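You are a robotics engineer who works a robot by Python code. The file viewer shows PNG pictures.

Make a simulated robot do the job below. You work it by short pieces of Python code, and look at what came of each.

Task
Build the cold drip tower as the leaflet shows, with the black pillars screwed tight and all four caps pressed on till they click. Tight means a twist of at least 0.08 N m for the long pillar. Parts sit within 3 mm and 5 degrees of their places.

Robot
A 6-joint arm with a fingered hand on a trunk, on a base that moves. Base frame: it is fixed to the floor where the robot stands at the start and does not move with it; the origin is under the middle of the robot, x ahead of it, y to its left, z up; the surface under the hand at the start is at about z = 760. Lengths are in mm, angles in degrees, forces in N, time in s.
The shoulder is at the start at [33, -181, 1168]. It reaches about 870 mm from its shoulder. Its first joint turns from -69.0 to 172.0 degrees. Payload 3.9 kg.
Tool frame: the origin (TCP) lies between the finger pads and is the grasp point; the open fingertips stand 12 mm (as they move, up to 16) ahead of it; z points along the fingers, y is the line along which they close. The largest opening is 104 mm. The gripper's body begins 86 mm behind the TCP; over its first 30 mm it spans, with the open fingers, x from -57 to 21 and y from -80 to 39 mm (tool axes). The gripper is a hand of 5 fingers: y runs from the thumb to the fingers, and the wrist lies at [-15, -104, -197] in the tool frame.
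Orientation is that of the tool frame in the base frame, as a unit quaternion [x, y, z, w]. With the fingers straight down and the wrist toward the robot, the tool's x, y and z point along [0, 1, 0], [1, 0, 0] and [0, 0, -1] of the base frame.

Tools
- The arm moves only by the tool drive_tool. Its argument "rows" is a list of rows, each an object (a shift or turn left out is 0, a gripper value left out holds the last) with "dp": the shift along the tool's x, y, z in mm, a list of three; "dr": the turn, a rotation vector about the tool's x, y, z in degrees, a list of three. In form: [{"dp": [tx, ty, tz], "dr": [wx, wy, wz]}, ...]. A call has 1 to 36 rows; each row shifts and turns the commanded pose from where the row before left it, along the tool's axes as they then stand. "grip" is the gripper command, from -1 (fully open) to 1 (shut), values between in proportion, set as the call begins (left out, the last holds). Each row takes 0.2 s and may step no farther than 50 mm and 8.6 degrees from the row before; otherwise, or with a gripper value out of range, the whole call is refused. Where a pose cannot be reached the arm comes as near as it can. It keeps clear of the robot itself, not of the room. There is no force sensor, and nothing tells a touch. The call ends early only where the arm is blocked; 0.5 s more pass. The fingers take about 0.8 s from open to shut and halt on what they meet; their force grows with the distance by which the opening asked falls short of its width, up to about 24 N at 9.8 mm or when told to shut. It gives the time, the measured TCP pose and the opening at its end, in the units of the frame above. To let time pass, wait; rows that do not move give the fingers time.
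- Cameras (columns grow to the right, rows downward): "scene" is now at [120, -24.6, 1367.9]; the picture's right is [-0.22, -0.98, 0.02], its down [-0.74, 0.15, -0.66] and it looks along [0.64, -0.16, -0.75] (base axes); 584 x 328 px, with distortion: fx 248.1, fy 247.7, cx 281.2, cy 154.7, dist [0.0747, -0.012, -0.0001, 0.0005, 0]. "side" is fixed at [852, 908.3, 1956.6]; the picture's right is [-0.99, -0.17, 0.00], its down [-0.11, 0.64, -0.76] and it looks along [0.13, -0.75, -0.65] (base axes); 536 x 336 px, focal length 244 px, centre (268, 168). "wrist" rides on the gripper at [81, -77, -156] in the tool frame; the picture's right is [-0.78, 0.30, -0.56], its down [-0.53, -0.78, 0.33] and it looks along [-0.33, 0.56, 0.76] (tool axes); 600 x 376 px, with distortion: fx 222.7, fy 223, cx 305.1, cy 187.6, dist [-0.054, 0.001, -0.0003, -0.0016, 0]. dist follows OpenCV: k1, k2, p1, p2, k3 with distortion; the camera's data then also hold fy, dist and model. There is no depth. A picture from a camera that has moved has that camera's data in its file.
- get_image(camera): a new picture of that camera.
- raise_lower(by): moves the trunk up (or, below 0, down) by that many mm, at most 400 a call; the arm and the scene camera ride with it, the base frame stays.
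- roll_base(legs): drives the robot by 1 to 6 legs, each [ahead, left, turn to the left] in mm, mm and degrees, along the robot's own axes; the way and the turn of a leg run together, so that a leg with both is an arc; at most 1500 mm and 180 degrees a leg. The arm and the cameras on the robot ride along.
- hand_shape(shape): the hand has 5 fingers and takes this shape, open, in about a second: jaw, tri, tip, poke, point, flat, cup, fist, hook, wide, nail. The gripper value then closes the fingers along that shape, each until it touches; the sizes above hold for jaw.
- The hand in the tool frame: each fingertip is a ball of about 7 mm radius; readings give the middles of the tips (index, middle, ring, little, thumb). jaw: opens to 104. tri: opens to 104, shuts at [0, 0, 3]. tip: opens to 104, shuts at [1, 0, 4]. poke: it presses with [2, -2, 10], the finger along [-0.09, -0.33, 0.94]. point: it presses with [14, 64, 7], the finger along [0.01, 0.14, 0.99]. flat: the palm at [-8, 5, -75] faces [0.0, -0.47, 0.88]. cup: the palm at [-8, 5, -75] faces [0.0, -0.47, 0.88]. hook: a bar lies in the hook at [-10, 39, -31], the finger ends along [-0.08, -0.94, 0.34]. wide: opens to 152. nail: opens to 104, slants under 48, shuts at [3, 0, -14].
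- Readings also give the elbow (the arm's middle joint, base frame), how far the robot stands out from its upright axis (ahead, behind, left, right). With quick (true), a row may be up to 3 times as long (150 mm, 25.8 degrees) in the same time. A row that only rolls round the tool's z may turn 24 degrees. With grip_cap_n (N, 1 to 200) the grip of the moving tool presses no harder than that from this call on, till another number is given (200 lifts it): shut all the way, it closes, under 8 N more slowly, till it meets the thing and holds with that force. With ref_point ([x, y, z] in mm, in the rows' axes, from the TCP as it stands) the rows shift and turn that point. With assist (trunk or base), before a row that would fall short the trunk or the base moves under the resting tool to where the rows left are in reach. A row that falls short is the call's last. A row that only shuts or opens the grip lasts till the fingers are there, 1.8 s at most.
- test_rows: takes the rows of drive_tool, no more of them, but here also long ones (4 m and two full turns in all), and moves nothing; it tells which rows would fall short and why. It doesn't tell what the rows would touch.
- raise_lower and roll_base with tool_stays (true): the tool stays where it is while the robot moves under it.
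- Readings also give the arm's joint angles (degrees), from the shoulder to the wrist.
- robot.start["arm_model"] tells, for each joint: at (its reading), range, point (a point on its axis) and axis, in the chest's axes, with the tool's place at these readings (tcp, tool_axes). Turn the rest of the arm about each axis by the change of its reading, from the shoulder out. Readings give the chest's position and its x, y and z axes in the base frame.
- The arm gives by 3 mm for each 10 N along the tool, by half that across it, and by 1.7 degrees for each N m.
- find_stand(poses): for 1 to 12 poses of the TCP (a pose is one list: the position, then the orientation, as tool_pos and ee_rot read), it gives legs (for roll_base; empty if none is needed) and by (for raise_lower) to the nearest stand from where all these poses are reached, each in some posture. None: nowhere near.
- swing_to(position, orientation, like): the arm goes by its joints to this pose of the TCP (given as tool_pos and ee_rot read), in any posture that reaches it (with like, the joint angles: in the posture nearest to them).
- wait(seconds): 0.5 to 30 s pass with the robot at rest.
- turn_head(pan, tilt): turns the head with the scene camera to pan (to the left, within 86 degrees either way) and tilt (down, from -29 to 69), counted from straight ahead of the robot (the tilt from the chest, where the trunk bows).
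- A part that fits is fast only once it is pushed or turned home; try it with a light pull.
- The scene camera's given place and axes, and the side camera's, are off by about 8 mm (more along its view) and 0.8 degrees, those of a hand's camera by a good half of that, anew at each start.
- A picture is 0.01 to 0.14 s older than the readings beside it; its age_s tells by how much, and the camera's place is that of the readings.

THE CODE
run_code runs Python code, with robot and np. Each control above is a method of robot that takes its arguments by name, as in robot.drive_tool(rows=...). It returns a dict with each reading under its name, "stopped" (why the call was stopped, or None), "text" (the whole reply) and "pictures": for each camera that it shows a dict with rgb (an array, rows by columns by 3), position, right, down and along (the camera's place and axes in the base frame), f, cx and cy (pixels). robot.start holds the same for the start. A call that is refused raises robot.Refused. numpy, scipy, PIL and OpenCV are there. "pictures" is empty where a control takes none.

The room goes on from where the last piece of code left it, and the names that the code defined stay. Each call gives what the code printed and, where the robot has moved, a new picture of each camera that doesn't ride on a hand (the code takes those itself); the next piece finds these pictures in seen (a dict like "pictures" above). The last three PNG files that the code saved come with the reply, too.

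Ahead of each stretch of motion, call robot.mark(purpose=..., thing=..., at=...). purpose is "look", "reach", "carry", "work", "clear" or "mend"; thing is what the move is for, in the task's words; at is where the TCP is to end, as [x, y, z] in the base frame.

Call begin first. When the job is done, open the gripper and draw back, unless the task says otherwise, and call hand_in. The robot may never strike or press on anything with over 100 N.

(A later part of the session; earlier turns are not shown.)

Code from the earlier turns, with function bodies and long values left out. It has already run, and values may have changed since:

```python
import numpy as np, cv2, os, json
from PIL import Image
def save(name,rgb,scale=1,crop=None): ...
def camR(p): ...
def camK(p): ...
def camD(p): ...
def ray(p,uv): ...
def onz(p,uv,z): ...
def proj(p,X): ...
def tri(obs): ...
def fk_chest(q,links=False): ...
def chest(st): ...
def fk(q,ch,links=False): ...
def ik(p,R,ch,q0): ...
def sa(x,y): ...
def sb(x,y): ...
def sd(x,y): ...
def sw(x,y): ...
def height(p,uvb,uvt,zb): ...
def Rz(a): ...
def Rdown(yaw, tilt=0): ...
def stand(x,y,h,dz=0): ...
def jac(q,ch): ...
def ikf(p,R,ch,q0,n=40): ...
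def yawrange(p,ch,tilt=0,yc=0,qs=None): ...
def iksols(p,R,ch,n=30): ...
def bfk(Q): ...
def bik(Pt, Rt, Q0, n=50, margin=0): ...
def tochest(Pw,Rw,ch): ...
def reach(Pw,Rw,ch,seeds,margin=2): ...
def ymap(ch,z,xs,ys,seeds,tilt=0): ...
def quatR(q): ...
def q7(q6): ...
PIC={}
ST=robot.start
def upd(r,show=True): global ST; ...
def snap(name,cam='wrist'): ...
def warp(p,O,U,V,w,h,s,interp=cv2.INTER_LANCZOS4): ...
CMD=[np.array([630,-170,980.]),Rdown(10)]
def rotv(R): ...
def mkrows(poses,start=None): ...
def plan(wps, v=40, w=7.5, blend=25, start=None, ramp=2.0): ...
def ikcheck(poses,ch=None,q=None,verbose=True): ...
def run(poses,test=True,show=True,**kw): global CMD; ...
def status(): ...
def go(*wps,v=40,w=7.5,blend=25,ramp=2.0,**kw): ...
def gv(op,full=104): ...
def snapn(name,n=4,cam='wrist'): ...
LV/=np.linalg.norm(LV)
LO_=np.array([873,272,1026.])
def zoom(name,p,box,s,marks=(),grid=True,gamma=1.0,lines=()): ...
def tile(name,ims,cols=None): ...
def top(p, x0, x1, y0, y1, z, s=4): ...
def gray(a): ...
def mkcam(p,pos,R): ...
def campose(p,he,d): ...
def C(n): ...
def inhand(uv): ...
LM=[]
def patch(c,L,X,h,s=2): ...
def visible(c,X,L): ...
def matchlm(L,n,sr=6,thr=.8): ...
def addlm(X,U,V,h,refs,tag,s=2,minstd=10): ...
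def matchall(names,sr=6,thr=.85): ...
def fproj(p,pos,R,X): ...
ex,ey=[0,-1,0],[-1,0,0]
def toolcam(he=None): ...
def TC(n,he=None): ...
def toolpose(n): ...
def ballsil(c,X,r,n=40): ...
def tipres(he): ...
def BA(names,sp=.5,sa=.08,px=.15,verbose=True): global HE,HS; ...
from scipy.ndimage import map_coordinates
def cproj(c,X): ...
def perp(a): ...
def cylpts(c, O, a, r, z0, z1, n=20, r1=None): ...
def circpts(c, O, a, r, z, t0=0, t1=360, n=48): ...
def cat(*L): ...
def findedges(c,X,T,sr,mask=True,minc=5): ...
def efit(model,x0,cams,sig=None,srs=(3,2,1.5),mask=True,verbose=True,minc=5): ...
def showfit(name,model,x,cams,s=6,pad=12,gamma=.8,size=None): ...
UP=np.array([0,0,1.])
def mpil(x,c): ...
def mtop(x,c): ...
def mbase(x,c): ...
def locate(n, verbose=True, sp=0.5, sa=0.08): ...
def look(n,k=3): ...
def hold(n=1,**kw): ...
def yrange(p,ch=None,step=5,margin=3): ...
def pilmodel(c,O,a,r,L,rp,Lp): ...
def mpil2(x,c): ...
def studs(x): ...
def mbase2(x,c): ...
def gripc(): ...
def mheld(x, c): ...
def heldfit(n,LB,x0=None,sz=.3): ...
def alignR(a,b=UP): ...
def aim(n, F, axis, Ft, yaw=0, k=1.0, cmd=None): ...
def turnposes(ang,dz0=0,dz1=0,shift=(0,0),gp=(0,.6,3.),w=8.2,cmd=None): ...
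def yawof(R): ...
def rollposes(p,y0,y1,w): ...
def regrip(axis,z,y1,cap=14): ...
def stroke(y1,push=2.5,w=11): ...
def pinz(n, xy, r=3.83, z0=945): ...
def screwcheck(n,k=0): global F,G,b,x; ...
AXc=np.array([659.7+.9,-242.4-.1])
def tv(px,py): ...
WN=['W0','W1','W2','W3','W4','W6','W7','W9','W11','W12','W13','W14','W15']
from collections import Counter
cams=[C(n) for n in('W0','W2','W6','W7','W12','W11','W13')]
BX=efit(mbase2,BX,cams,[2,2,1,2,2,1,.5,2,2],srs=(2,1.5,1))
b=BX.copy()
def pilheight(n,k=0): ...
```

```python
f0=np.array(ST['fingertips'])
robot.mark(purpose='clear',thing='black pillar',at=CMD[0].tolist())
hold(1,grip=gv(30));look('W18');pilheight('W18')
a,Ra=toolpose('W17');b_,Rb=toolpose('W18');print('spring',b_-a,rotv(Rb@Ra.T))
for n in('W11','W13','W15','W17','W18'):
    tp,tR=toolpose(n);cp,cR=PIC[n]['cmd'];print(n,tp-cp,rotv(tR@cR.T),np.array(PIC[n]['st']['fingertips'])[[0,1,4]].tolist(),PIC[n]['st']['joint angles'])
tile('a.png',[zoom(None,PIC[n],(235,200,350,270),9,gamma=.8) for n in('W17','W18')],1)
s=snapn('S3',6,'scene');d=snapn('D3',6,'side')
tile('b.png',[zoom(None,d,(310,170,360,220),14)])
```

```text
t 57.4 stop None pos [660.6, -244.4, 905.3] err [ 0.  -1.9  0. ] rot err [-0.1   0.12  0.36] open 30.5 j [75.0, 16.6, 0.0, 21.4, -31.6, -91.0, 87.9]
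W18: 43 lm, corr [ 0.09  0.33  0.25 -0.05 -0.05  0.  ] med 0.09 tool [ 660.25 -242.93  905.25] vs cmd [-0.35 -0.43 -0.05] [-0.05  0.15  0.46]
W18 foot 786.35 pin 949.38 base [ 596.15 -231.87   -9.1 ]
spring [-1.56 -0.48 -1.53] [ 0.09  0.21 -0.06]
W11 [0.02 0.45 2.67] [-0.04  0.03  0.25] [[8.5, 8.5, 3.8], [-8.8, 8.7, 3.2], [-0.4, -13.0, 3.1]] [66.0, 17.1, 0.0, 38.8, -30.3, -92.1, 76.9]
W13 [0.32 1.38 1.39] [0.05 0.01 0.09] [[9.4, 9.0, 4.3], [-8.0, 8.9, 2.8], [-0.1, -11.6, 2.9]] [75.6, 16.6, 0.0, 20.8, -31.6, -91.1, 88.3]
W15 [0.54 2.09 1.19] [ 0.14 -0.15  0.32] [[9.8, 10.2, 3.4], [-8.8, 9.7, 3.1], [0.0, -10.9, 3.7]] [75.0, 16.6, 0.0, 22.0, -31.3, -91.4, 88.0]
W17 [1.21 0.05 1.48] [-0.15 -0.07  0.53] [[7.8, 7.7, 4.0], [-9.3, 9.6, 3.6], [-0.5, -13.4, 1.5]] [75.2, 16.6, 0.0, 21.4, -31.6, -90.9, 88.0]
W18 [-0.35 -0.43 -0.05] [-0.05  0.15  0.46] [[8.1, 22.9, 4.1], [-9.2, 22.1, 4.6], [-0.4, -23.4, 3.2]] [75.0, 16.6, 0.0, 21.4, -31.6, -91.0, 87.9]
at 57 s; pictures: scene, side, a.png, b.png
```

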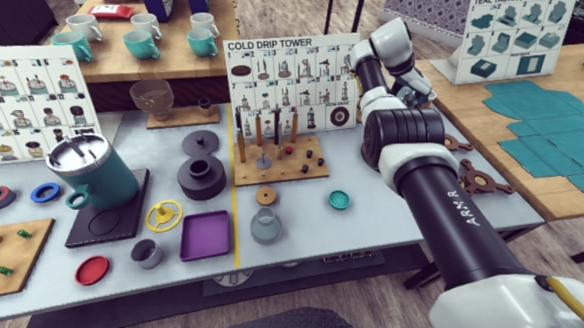

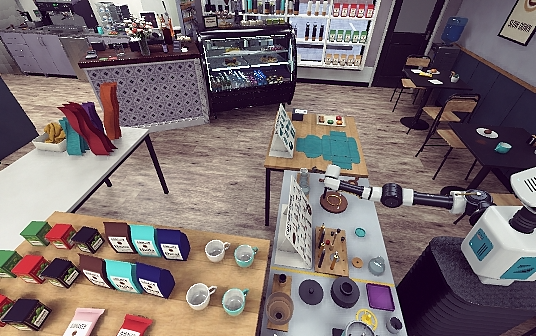

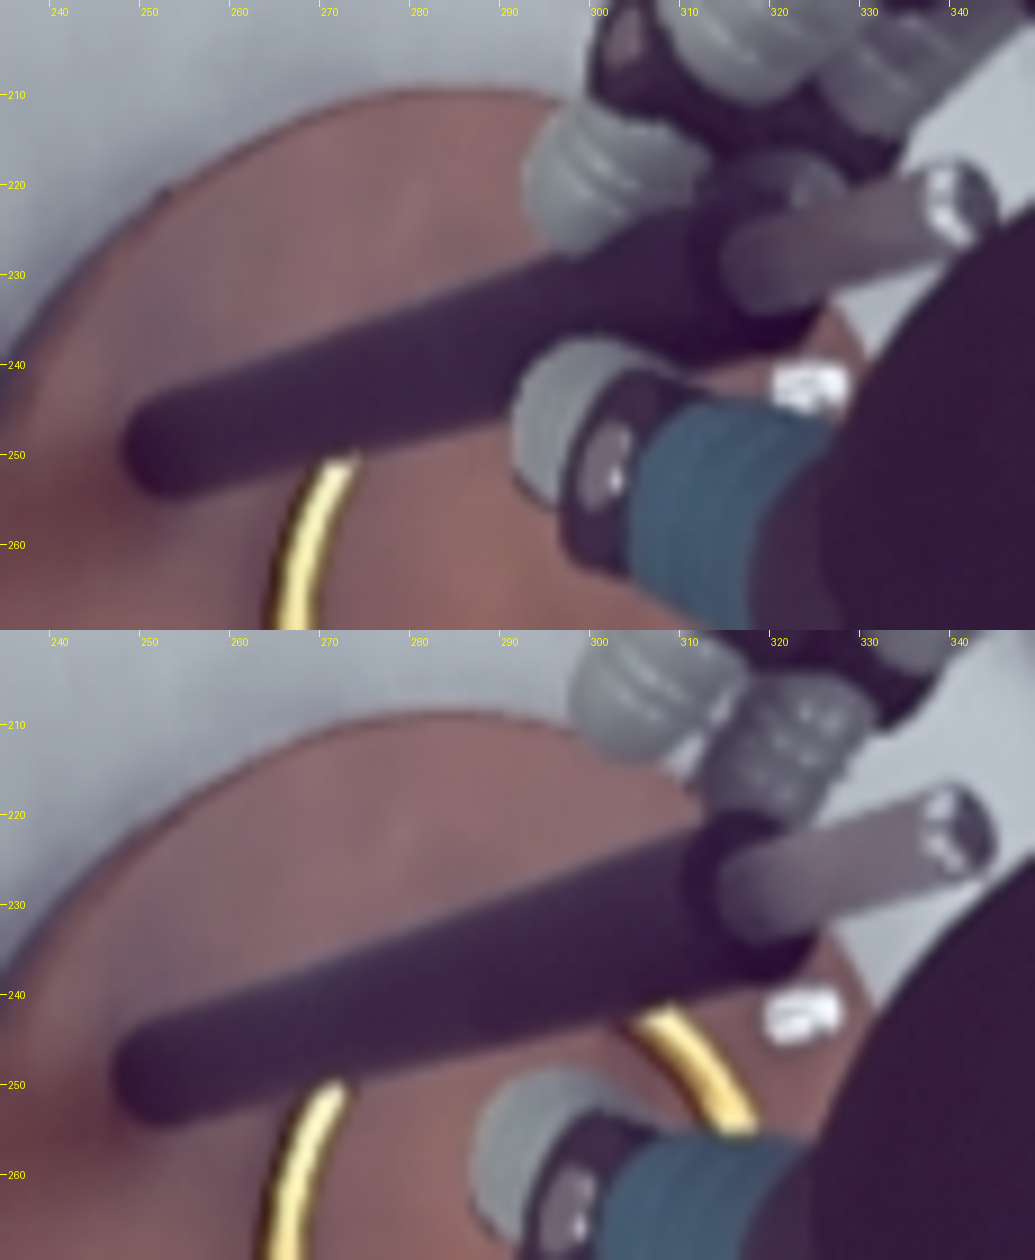

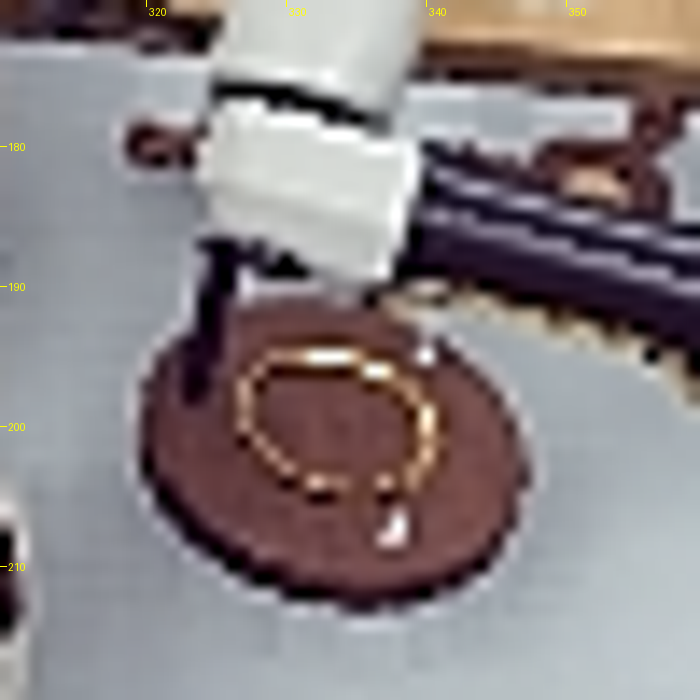

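```python
WN=[n for n in WN if n not in('W16','W17','W18')]+['W16','W17','W18']
def edgeprof(c,s,z0,z1,rad,angs):
    # brightness along a family of circles at heights z (averaged over the arc)
    zs=np.arange(z0,z1,.1);im=gray(c['rgb']);out=[]
    for z in zs:
        uv=cproj(c,circpts(c,[s[0],s[1],0],UP,rad,z,*angs,25)[0]);out.append(map_coordinates(im,[uv[:,1],uv[:,0]],order=3,prefilter=False).mean())
    return zs,np.array(out)
def halfcross(zs,v,lo=.12):
    n=int(len(v)*lo);a,b=v[:n].mean(),v[-n:].mean();u=(v-a)/(b-a);k=np.argmax(u>.5);return zs[k-1]+.1*(.5-u[k-1])/(u[k]-u[k-1])
S=studs(BX)
for n in('W9','W10','W12','W14','W16','W11','W13','W15','W17','W18'):
    c=C(n);print(n,'foot',round(halfcross(*edgeprof(c,S[0],776,800,7.5,(-50,50))),2))
for n in('W2','W3','W4','W5'):
    c=C(n);print(n,'rack foot',round(halfcross(*edgeprof(c,(682.6,122.2),760,784,7.5,(-50,50))),2))
# rack top
def mrack(x,c):
    t=np.linspace(0.1,.9,25)[:,None];a=np.radians(x[3]);u=np.array([np.cos(a),np.sin(a),0]);v=np.array([-u[1],u[0],0]);O=np.array([x[0],x[1],x[2]]);L=[]
    L.append((O+t*280*v,np.tile(v,(25,1))));L.append((O+t*168*u,np.tile(u,(25,1))))
    return cat(*L)
cams=[C(n) for n in('W0','W1','W2','W3','W4','W6')]
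xr=efit(mrack,[543.4,-18.7,769,0],cams,srs=(2,1.5,1));showfit('a.png',mrack,xr,cams[:2]+cams[3:5],size=700)
```

```text
W9 foot 788.86
W10 foot 786.58
W12 foot 788.48
W14 foot 787.84
W16 foot 787.27
W11 foot 787.51
W13 foot 785.96
W15 foot 785.54
W17 foot 785.17
W18 foot 784.84
W2 rack foot 771.18
W3 rack foot 771.46
W4 rack foot 770.19
W5 rack foot 769.9
fit [545.43 -18.31 771.15   0.57] sd [0.17 0.1  0.12 0.06] n [30, 39, 27, 25, 24, 27] med 0.2
at 57 s; pictures: a.png
```

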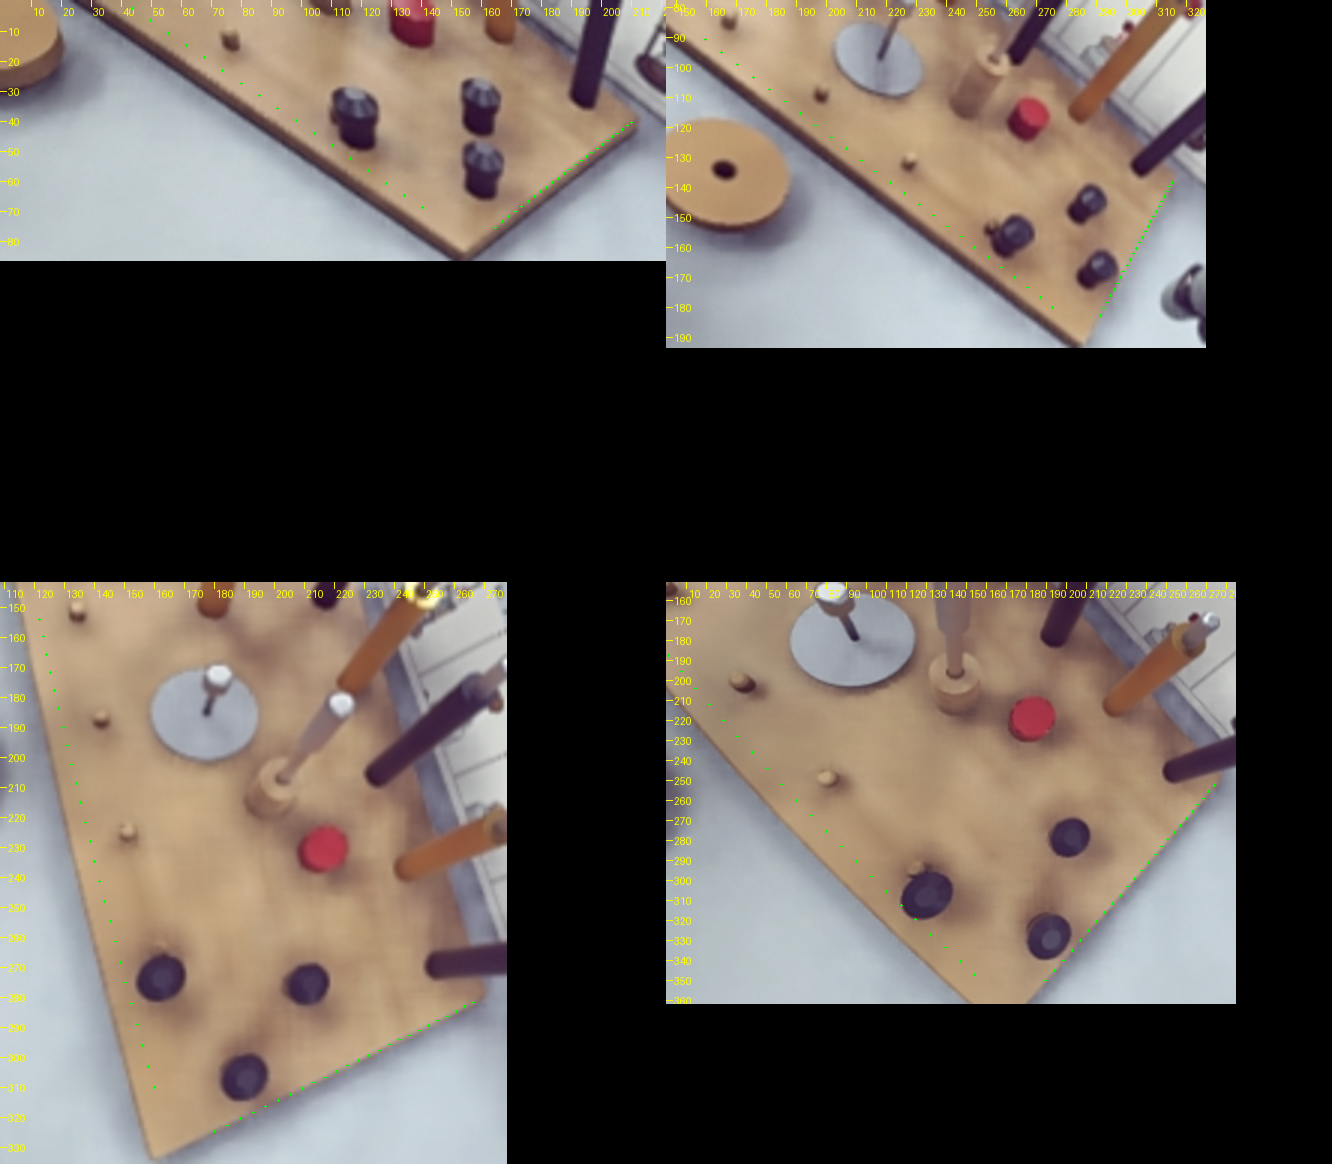

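```python
def footz(n,k=0,z=787):
    c=C(n);bb=efit(mbase2,BX,[c],[3,3,.01,.01,4,.01,.01,.01,.01],srs=(3,2,1.5),verbose=False)
    print(n,'foot',round(halfcross(*edgeprof(c,studs(BX)[k],z-12,z+12,7.5,(-50,50))),2),'base',bb[[0,1,4]]-BX[[0,1,4]])
NP=[18]
def nm():
    NP[0]+=1;return f'W{NP[0]}'
def qlook(k=3,verbose=False):
    n=nm();snapn(n,k);locate(n,verbose);return n
AXc=np.array([660.9+.3,-242.4-.3])
robot.mark(purpose='work',thing='black pillar',at=[*AXc,906])
for i in range(2):
    regrip(AXc,907.5,35);n=qlook();footz(n)
    stroke(-100,push=2);n=qlook();footz(n)
tile('a.png',[zoom(None,PIC[n],(235,200,350,270),9,gamma=.8) for n in('W21','W22')],1)
```

```text
W19 foot 787.2 base [-0.01 -0.12  0.02]
t 65.4 stop None pos [663.5, -242.1, 906.0] err [2.3 0.6 0.5] rot err [-0.1   0.12  0.36] open 9.3 j [76.2, 16.5, 0.0, 19.3, -31.9, -90.2, 88.5]
W20 foot 784.42 base [ 0.28  0.03 -0.18]
W21 foot 786.39 base [-0.05 -0.13 -0.03]
t 74.2 stop None pos [660.9, -243.5, 906.8] err [-0.3 -0.8  1.3] rot err [-0.1   0.12  0.24] open 7.8 j [75.8, 16.6, 0.0, 20.2, -31.7, -90.6, 88.2]
W22 foot 784.42 base [0.03 0.04 0.  ]
at 74 s; pictures: scene, side, a.png
```

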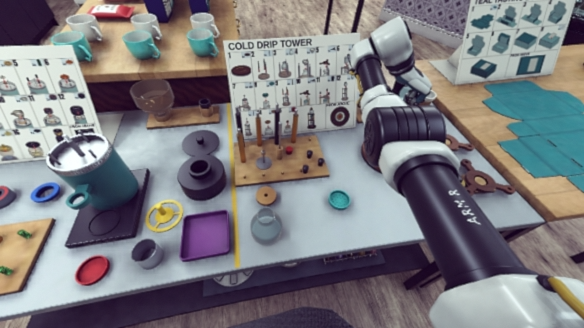

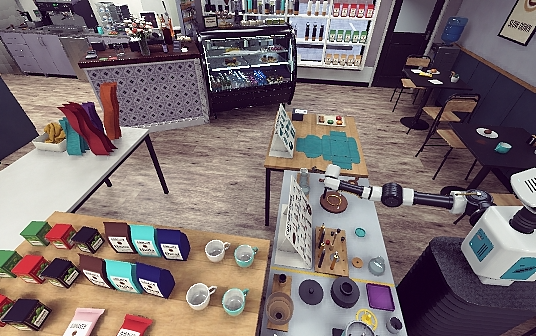

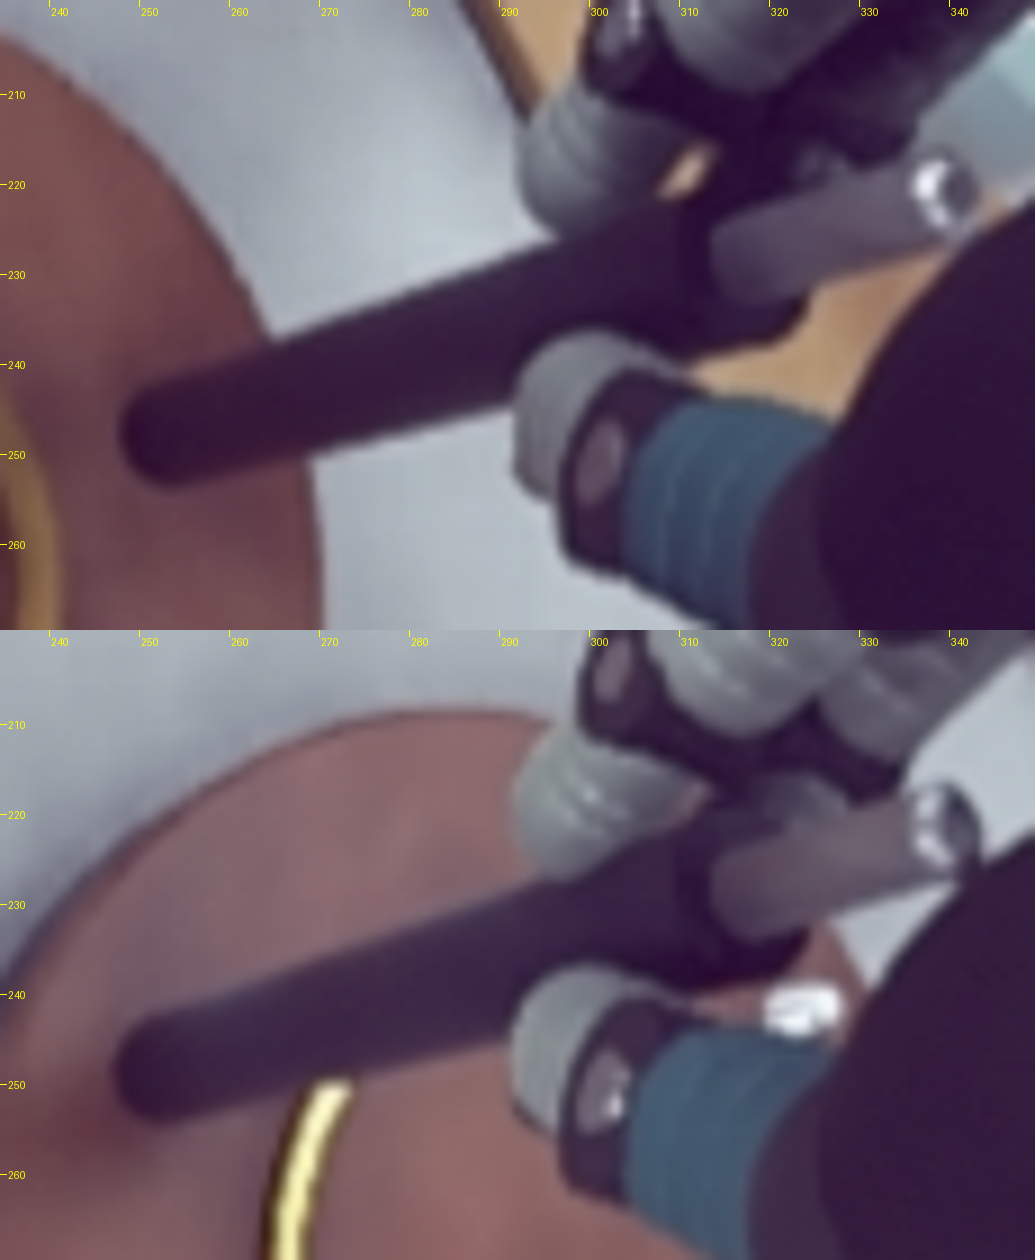

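```python
def hp(a,s=12): 
    g=np.log(a.astype(np.float32).sum(2)+10);return cv2.GaussianBlur(g,(0,0),2)-cv2.GaussianBlur(g,(0,0),s)
cx_,cy_=BX[:2]
def basetex(n,z): return hp(top(C(n),cx_-45,cx_+45,cy_-45,cy_+45,z,2))
yy,xx=np.mgrid[:180,:180];rr=np.hypot(yy-90,xx-90)/2
for a_,b_ in(('W7','W2t'),('W7','W0'),('W12','W2t'),('W2t','W0'),('W7','W11')):
    m=rr<28
    if b_=='W11': m=m&(xx<85)
    zs=np.arange(776,792,1.);cc=[np.corrcoef(basetex(a_,z)[m],basetex(b_,z)[m])[0,1] for z in zs];print(a_,b_,zs[np.argmax(cc)],np.round(cc,2))
tile('a.png',[zoom(None,C(n),bx,22,lines=[cproj(C(n),circpts(C(n),S[1],UP,3.3,z,n=16)[0]) for z in(782,796)]) for n,bx in(('W0',(240,112,266,138)),('W2t',(198,275,224,301)))]+[zoom(None,C('W2t'),(268,250,294,276),22,lines=[cproj(C('W2t'),circpts(C('W2t'),S[0],UP,3.3,z,n=16)[0]) for z in(782,796)])])
for n in('W9','W12','W14','W16','W19','W21','W11','W13','W15','W17','W18','W20','W22'):
    c=C(n);print(n,'shoulder near edge',round(halfcross(*edgeprof(c,S[0],915,928,3.85,(-50,50))),2),'tool z',toolpose(n)[0][2].round(2))
```

```text
Traceback (most recent call last):
  File "code37", line 10, in <module>
    zs=np.arange(776,792,1.);cc=[np.corrcoef(basetex(a_,z)[m],basetex(b_,z)[m])[0,1] for z in zs];print(a_,b_,zs[np.argmax(cc)],np.round(cc,2))
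                                             ~~~~~~~~~~~~~^^^
IndexError: boolean index did not match indexed array along axis 1; size of axis is 179 but size of corresponding boolean axis is 180
at 74 s; pictures: none, as the robot has not moved
```

```python
cx_,cy_=round(BX[0]),round(BX[1])
for a_,b_ in(('W7','W2t'),('W7','W0'),('W12','W2t'),('W2t','W0'),('W7','W11')):
    m=rr<28
    if b_=='W11': m=m&(xx<85)
    zs=np.arange(776,792,1.);cc=[np.corrcoef(basetex(a_,z)[m],basetex(b_,z)[m])[0,1] for z in zs];print(a_,b_,zs[np.argmax(cc)],np.round(cc,2))
tile('a.png',[zoom(None,C(n),bx,22,lines=[cproj(C(n),circpts(C(n),S[1],UP,3.3,z,n=16)[0]) for z in(782,796)]) for n,bx in(('W0',(240,112,266,138)),('W2t',(198,275,224,301)))]+[zoom(None,C('W2t'),(268,250,294,276),22,lines=[cproj(C('W2t'),circpts(C('W2t'),S[0],UP,3.3,z,n=16)[0]) for z in(782,796)])])
for n in('W9','W12','W14','W16','W19','W21','W11','W13','W15','W17','W18','W20','W22'):
    c=C(n);print(n,'shoulder near edge',round(halfcross(*edgeprof(c,S[0],915,928,3.85,(-50,50))),2),'tool z',toolpose(n)[0][2].round(2))
```

```text
W7 W2t 781.0 [0.72 0.75 0.77 0.78 0.79 0.79 0.78 0.76 0.74 0.71 0.68 0.64 0.61 0.58 0.55 0.52]
W7 W0 784.0 [0.11 0.17 0.27 0.39 0.52 0.64 0.74 0.82 0.86 0.86 0.82 0.75 0.64 0.52 0.4  0.28]
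W12 W2t 780.0 [0.73 0.75 0.77 0.78 0.79 0.79 0.78 0.77 0.75 0.72 0.69 0.65 0.63 0.6  0.57 0.54]
W2t W0 785.0 [-0.05 -0.01  0.07  0.18  0.3   0.42  0.52  0.6   0.65  0.66  0.65  0.61  0.54  0.46  0.38  0.3 ]
W7 W11 784.0 [0.12 0.21 0.32 0.43 0.55 0.64 0.73 0.79 0.81 0.8  0.76 0.68 0.59 0.47 0.36 0.24]
W9 shoulder near edge 925.42 tool z 910.24
W12 shoulder near edge 925.44 tool z 909.4
W14 shoulder near edge 925.57 tool z 908.6
W16 shoulder near edge 923.97 tool z 907.78
W19 shoulder near edge 923.33 tool z 907.38
W21 shoulder near edge 922.76 tool z 907.56
W11 shoulder near edge 924.6 tool z 909.49
W13 shoulder near edge 923.45 tool z 908.39
W15 shoulder near edge 923.8 tool z 907.49
W17 shoulder near edge 922.93 tool z 906.78
W18 shoulder near edge 923.82 tool z 905.25
W20 shoulder near edge 922.46 tool z 905.68
W22 shoulder near edge 922.06 tool z 906.73
at 74 s; pictures: a.png
```

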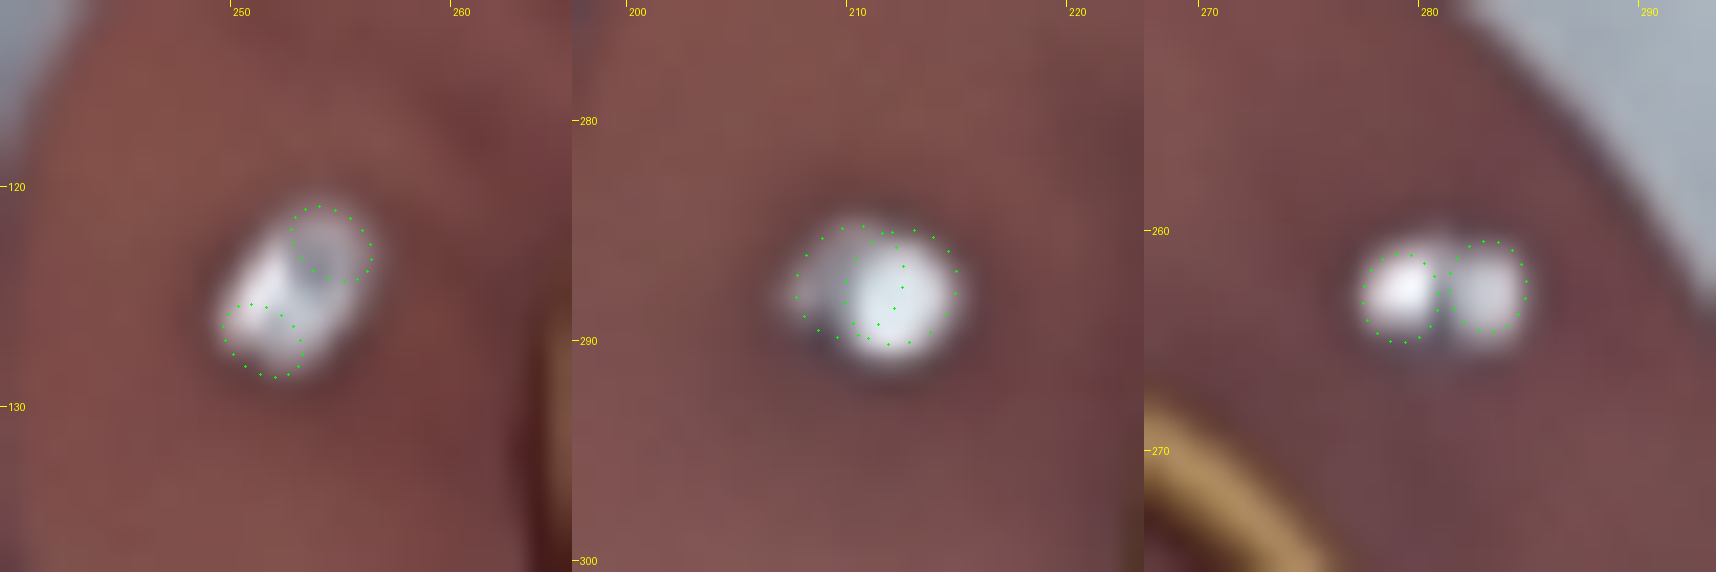

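```python
def shz(n,k=0,z=922): return round(halfcross(*edgeprof(C(n),studs(BX)[k],z-6.5,z+6.5,3.85,(-50,50))),2)
def chk(k=0):
    n=qlook();c=C(n);bb=efit(mbase2,BX,[c],[5,5,.01,.01,6,.01,.01,.01,.01],srs=(4,3,2,1.5),verbose=False);tp,tR=toolpose(n)
    s=studs(bb)[k] if np.abs(bb-BX)[:2].max()>.7 else studs(BX)[k]
    print(n,'yaw',round(yawof(CMD[1])),'foot',round(halfcross(*edgeprof(c,s,774,798,7.5,(-50,50))),2),'sh',shz(n,k),'base',bb[[0,1,4]]-BX[[0,1,4]],'err',tp-CMD[0],rotv(tR@CMD[1].T))
    return n,bb
regrip(AXc,906.8,35);chk()
stroke(-30,push=2.5);n,bb=chk()
if abs(bb[4]-BX[4])<2:
    stroke(-100,push=.2);n,bb=chk()
save('w.png',PIC[n]['rgb'],2)
```

```text
W23 yaw 35 foot 786.05 sh 923.55 base [-0.09 -0.22  0.1 ] err [-0.8  -0.73 -0.67] [-0.07  0.31  0.41]
t 81.8 stop None pos [659.8, -242.7, 905.2] err [-1.4  0.   0.9] rot err [ 0.17 -0.3   0.51] open 8.0 j [48.6, 29.7, 0.0, 71.3, 9.4, -82.1, 21.5]
W24 yaw -30 foot 785.2 sh 922.82 base [-0.17 -0.03 -0.03] err [-2.05  0.1   1.15] [ 0.1  -0.21  0.68]
t 84.0 stop None pos [662.0, -242.5, 904.0] err [ 0.8  0.2 -0.1] rot err [-0.01 -0.11  0.24] open 6.9 j [75.5, 16.6, 0.0, 20.4, -31.6, -90.5, 88.4]
W25 yaw -100 foot 783.79 sh 922.25 base [ 0.14  0.01 -0.01] err [-0.39  0.78  0.84] [ 0.03 -0.06  0.31]
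at 84 s; pictures: scene, side, w.png
```

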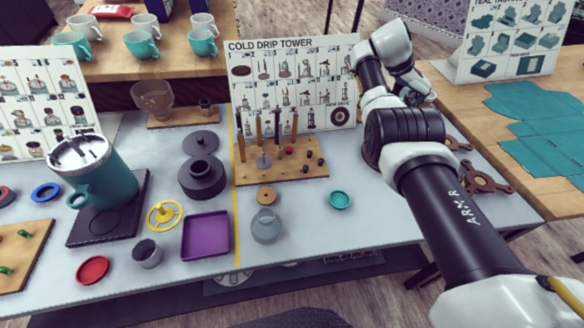

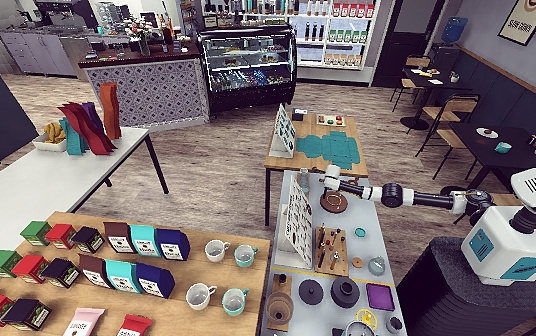

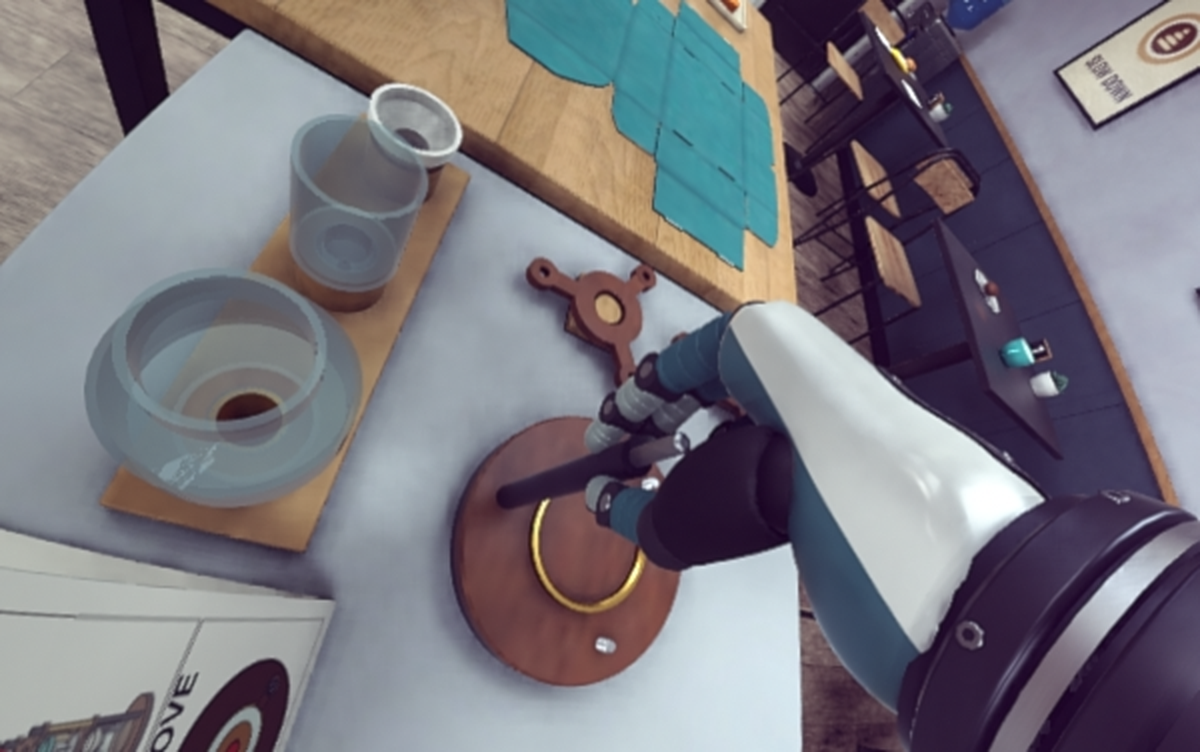

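```python
regrip(AXc,906.3,35);chk()
stroke(-30,push=2.7);n,bb=chk()
if abs(bb[4]-BX[4])<2:
    stroke(-100,push=.2);n,bb=chk()
tile('a.png',[zoom(None,PIC[k],(235,200,350,270),9,gamma=.8) for k in('W25',n)],1)
```

```text
W26 yaw 35 foot 785.72 sh 922.16 base [-0.08 -0.08 -0.06] err [-0.83 -0.55 -0.39] [ 0.05 -0.1   0.49]
t 91.3 stop None pos [660.5, -242.3, 904.3] err [-0.7  0.4  0.7] rot err [ 0.29 -0.5   0.67] open 7.1 j [48.5, 29.7, 0.0, 71.3, 9.5, -81.9, 21.8]
W27 yaw -30 foot 784.63 sh 922.17 base [-0.24 -0.04  0.04] err [-1.68  1.09  1.51] [ 0.2  -0.33  0.52]
t 93.5 stop None pos [660.4, -241.6, 904.5] err [-0.8  1.1  1.1] rot err [0.02 0.23 0.37] open 7.0 j [76.0, 16.6, 0.0, 19.2, -31.7, -90.0, 88.4]
W28 yaw -100 foot 783.97 sh 921.9 base [-0.04 -0.02 -0.1 ] err [-0.32  0.63  1.24] [0.14 0.19 0.57]
at 93 s; pictures: scene, side, a.png
```

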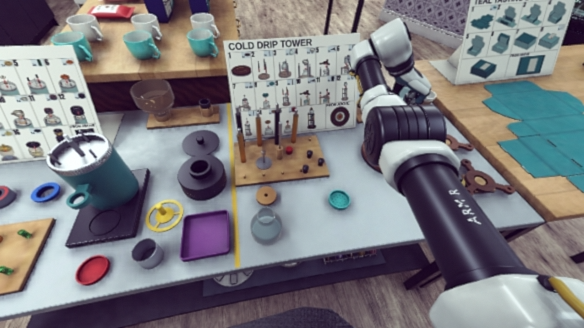

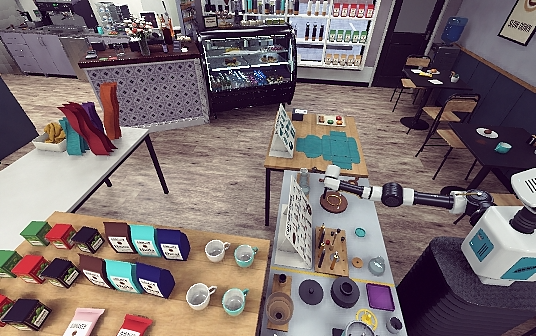

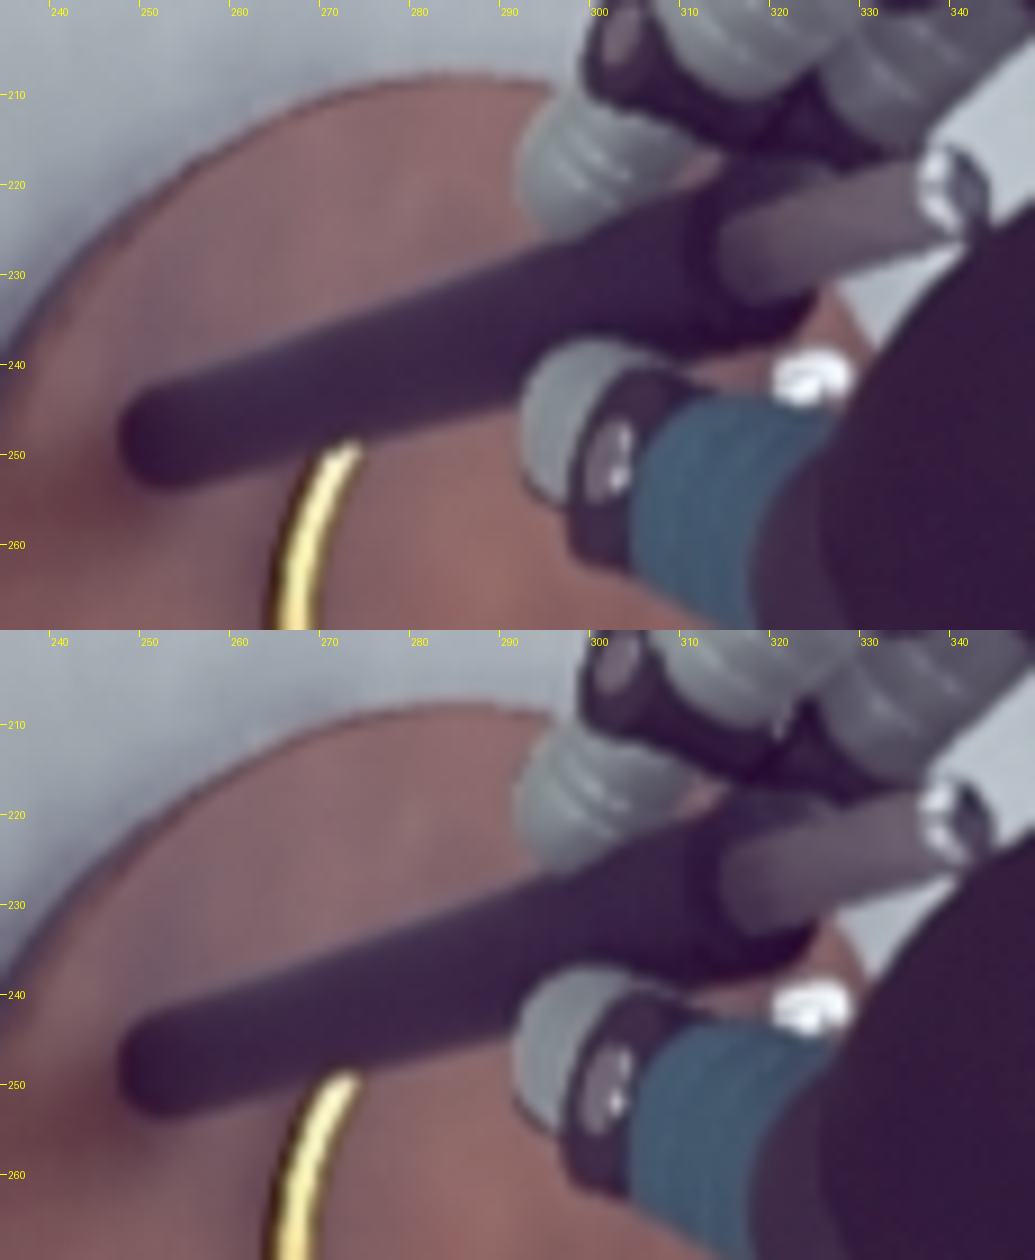

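```python
regrip(AXc,906.0,35);chk()
stroke(-30,push=3.5);n,bb=chk()
if abs(bb[4]-BX[4])<2:
    stroke(-100,push=.0);n,bb=chk()
tile('a.png',[zoom(None,PIC[k],(235,200,350,270),9,gamma=.8) for k in('W29',n)],1)
```

```text
W29 yaw 35 foot 785.58 sh 922.69 base [-0.03 -0.29 -0.01] err [-1.15 -0.44 -0.65] [-0.06 -0.06  0.37]
t 101.2 stop None pos [660.7, -241.8, 905.2] err [-0.5  0.9  2.7] rot err [ 0.07 -0.35  0.77] open 6.2 j [48.5, 29.6, 0.0, 71.2, 9.5, -81.8, 21.4]
W30 yaw -30 foot 784.13 sh 922.05 base [-0.36 -0.11  0.01] err [-1.63  1.65  2.28] [ 0.06 -0.29  0.9 ]
t 103.6 stop None pos [662.1, -241.4, 904.4] err [0.9 1.3 1.9] rot err [-0.11  0.01  0.48] open 5.6 j [75.6, 16.5, 0.0, 20.1, -31.8, -90.3, 88.5]
W31 yaw -100 foot 783.21 sh 921.86 base [ 0.05 -0.04 -0.04] err [-0.12  1.42  1.76] [-0.06  0.03  0.42]
at 104 s; pictures: scene, side, a.png
```

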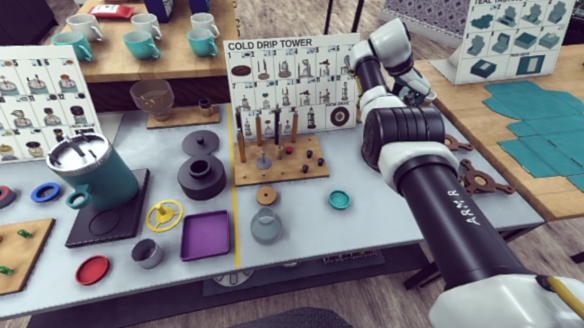

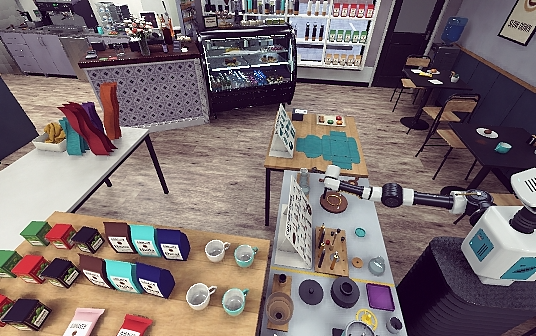

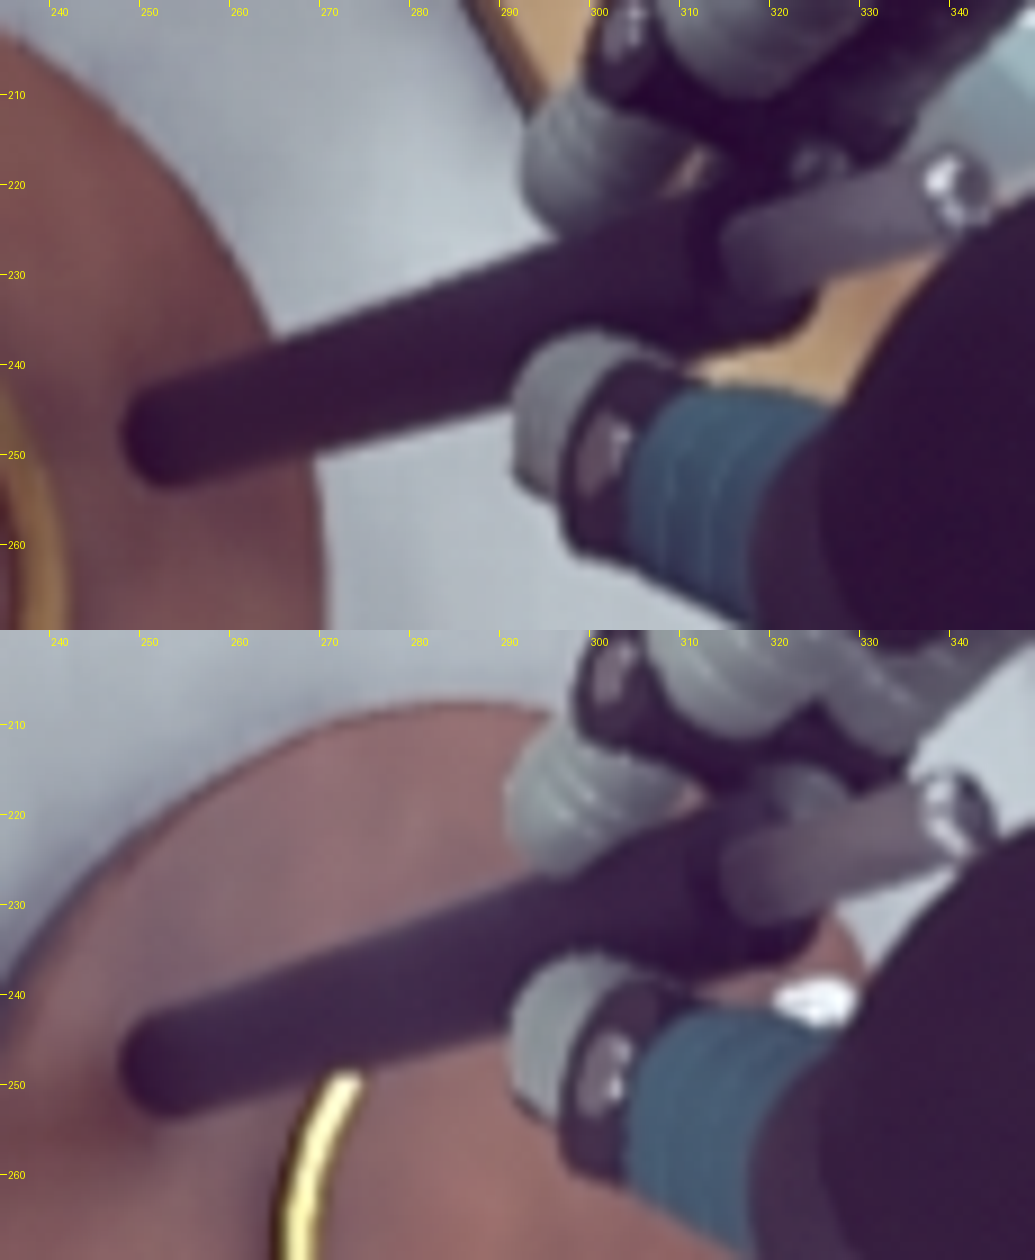

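```python
regrip(AXc,905.5,35);chk()
stroke(-30,push=3.5);n,bb=chk()
if abs(bb[4]-BX[4])<2:
    stroke(-100,push=.0);n,bb=chk()
tile('a.png',[zoom(None,PIC[k],(235,200,350,270),9,gamma=.8) for k in('W32',n)],1)
```

```text
W32 yaw 35 foot 785.0 sh 921.86 base [ 0.02 -0.24  0.06] err [-0.26 -0.38 -0.91] [-0.09  0.17  0.35]
t 110.9 stop None pos [660.8, -242.4, 905.2] err [-0.4  0.3  3.2] rot err [ 0.13 -0.45  0.41] open 8.4 j [48.6, 29.5, 0.0, 71.1, 9.0, -81.7, 21.9]
W33 yaw -30 foot 783.93 sh 921.59 base [-0.11 -0.1   0.02] err [-1.1   0.34  2.28] [ 0.1  -0.37  0.4 ]
t 113.0 stop None pos [661.0, -242.1, 904.9] err [-0.2  0.6  2.9] rot err [-0.36 -0.2   0.6 ] open 7.5 j [74.9, 16.5, 0.0, 21.2, -31.8, -90.4, 88.3]
W34 yaw -100 foot 782.38 sh 920.37 base [ 0.35  0.03 -0.17] err [-0.31  0.97  1.4 ] [-0.38 -0.17  0.65]
at 113 s; pictures: scene, side, a.png
```

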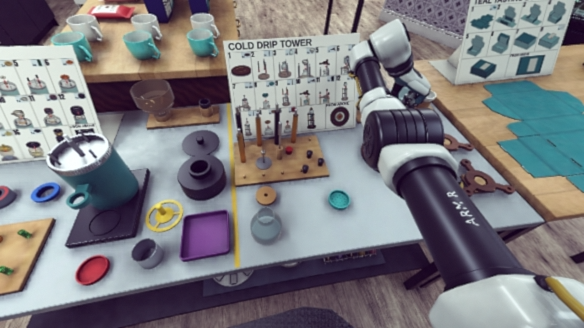

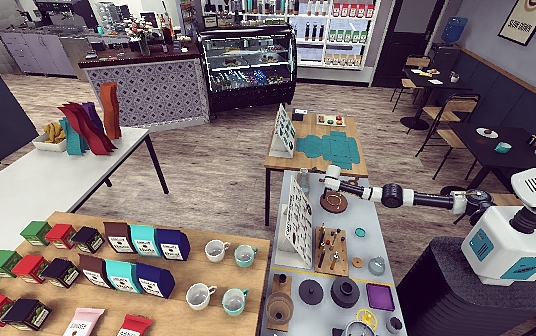

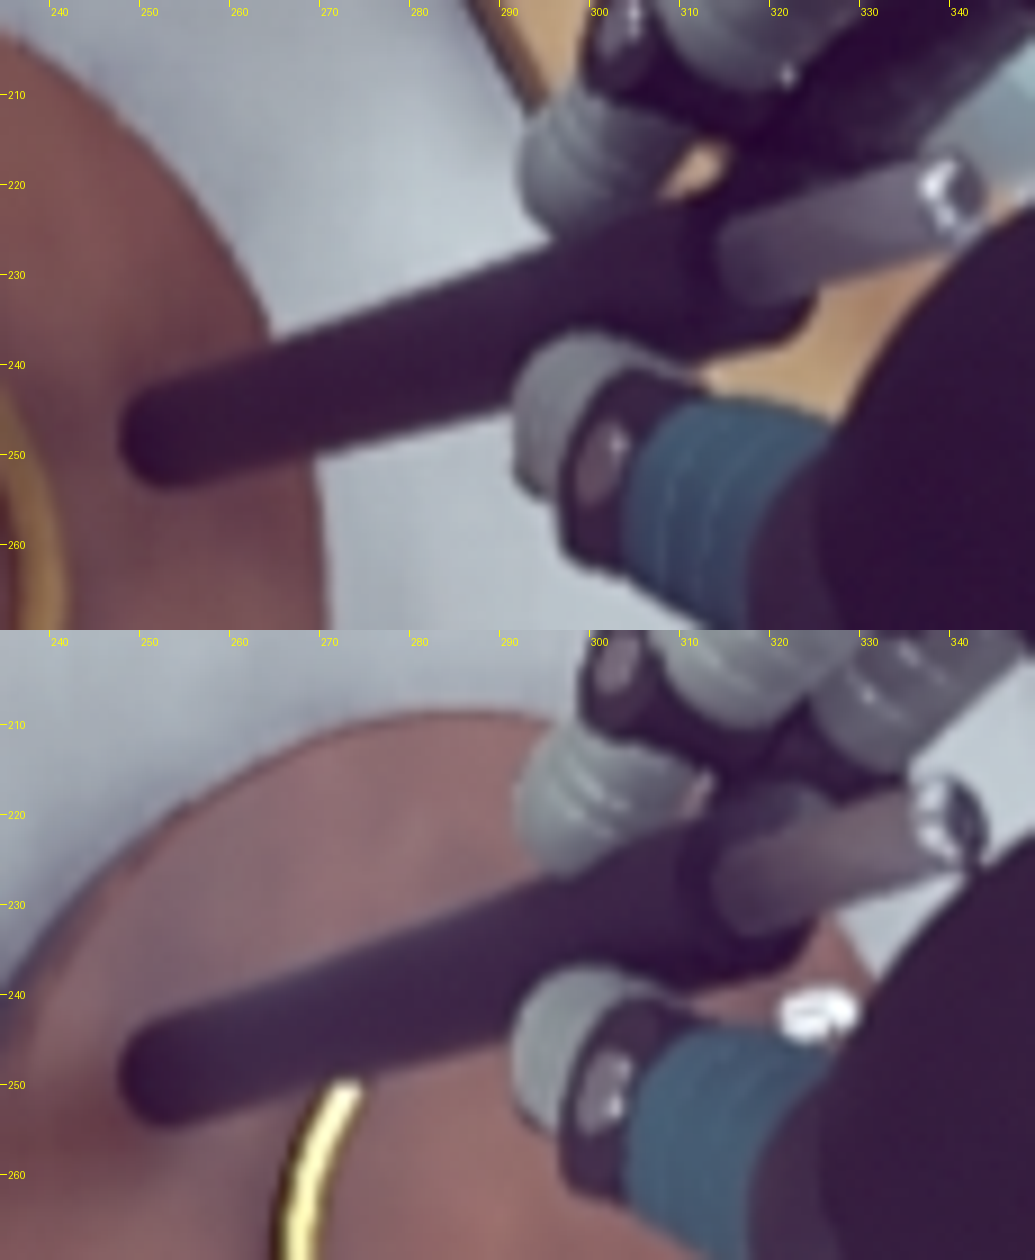

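```python
regrip(AXc,905.0,35);chk()
stroke(-30,push=3.5);n,bb=chk()
if abs(bb[4]-BX[4])<2:
    stroke(-100,push=.0);n,bb=chk()
```

```text
W35 yaw 35 foot 784.29 sh 920.88 base [-0.06 -0.22 -0.02] err [-0.66 -0.35 -0.75] [-0.06 -0.16  0.5 ]
t 121.4 stop None pos [661.3, -243.9, 905.0] err [ 0.1 -1.2  3.5] rot err [-0.23 -0.53  0.26] open 8.9 j [48.3, 29.5, 0.0, 71.3, 8.7, -81.5, 21.9]
W36 yaw -30 foot 782.62 sh 920.94 base [-0.5   0.29 -0.1 ] err [-1.6   0.94  2.25] [-0.33 -0.46  0.4 ]
t 123.6 stop None pos [661.7, -244.0, 904.7] err [ 0.5 -1.3  3.2] rot err [-0.36 -0.2   0.36] open 8.4 j [74.4, 16.5, 0.0, 22.2, -31.6, -90.9, 88.2]
W37 yaw -100 foot 782.42 sh 921.18 base [ 0.03 -0.01  0.03] err [-0.27  0.63  1.79] [-0.24 -0.23  0.43]
at 124 s; pictures: scene, side
```

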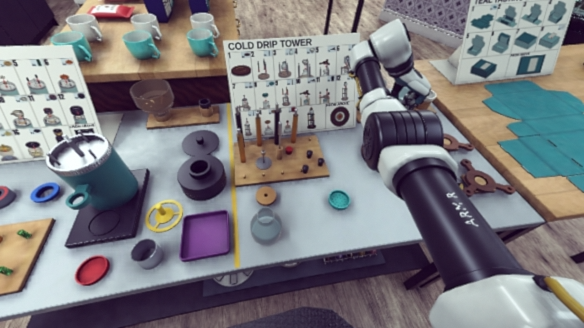

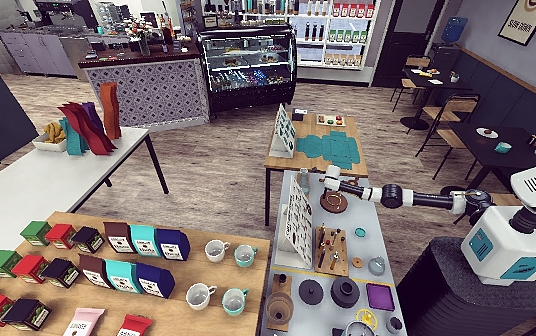

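```python
regrip(AXc,904.5,35);chk()
stroke(-30,push=3.5);n,bb=chk()
if abs(bb[4]-BX[4])<2:
    stroke(-100,push=.0);n,bb=chk()
```

```text
W38 yaw 35 foot 784.02 sh 922.69 base [-0.02 -0.18  0.02] err [-0.79 -1.08 -1.19] [0.05 0.21 0.44]
t 131.4 stop None pos [660.0, -240.2, 902.9] err [-1.2  2.5  1.9] rot err [ 0.23 -0.4   0.93] open 6.3 j [48.5, 29.5, 0.0, 70.9, 9.5, -81.4, 21.4]
W39 yaw -30 foot 783.33 sh 921.07 base [-0.21 -0.27  0.07] err [-1.13  1.8   1.29] [ 0.25 -0.28  1.01]
t 133.8 stop None pos [664.9, -243.2, 901.3] err [ 3.7 -0.5  0.3] rot err [-0.22  0.13  0.36] open 5.9 j [76.3, 16.5, 0.0, 18.3, -32.1, -89.2, 89.1]
W40 yaw -100 foot 782.62 sh 919.05 base [ 0.03  0.01 -0.12] err [ 3.   -1.15 -0.07] [-0.19  0.02  0.43]
at 134 s; pictures: scene, side
```

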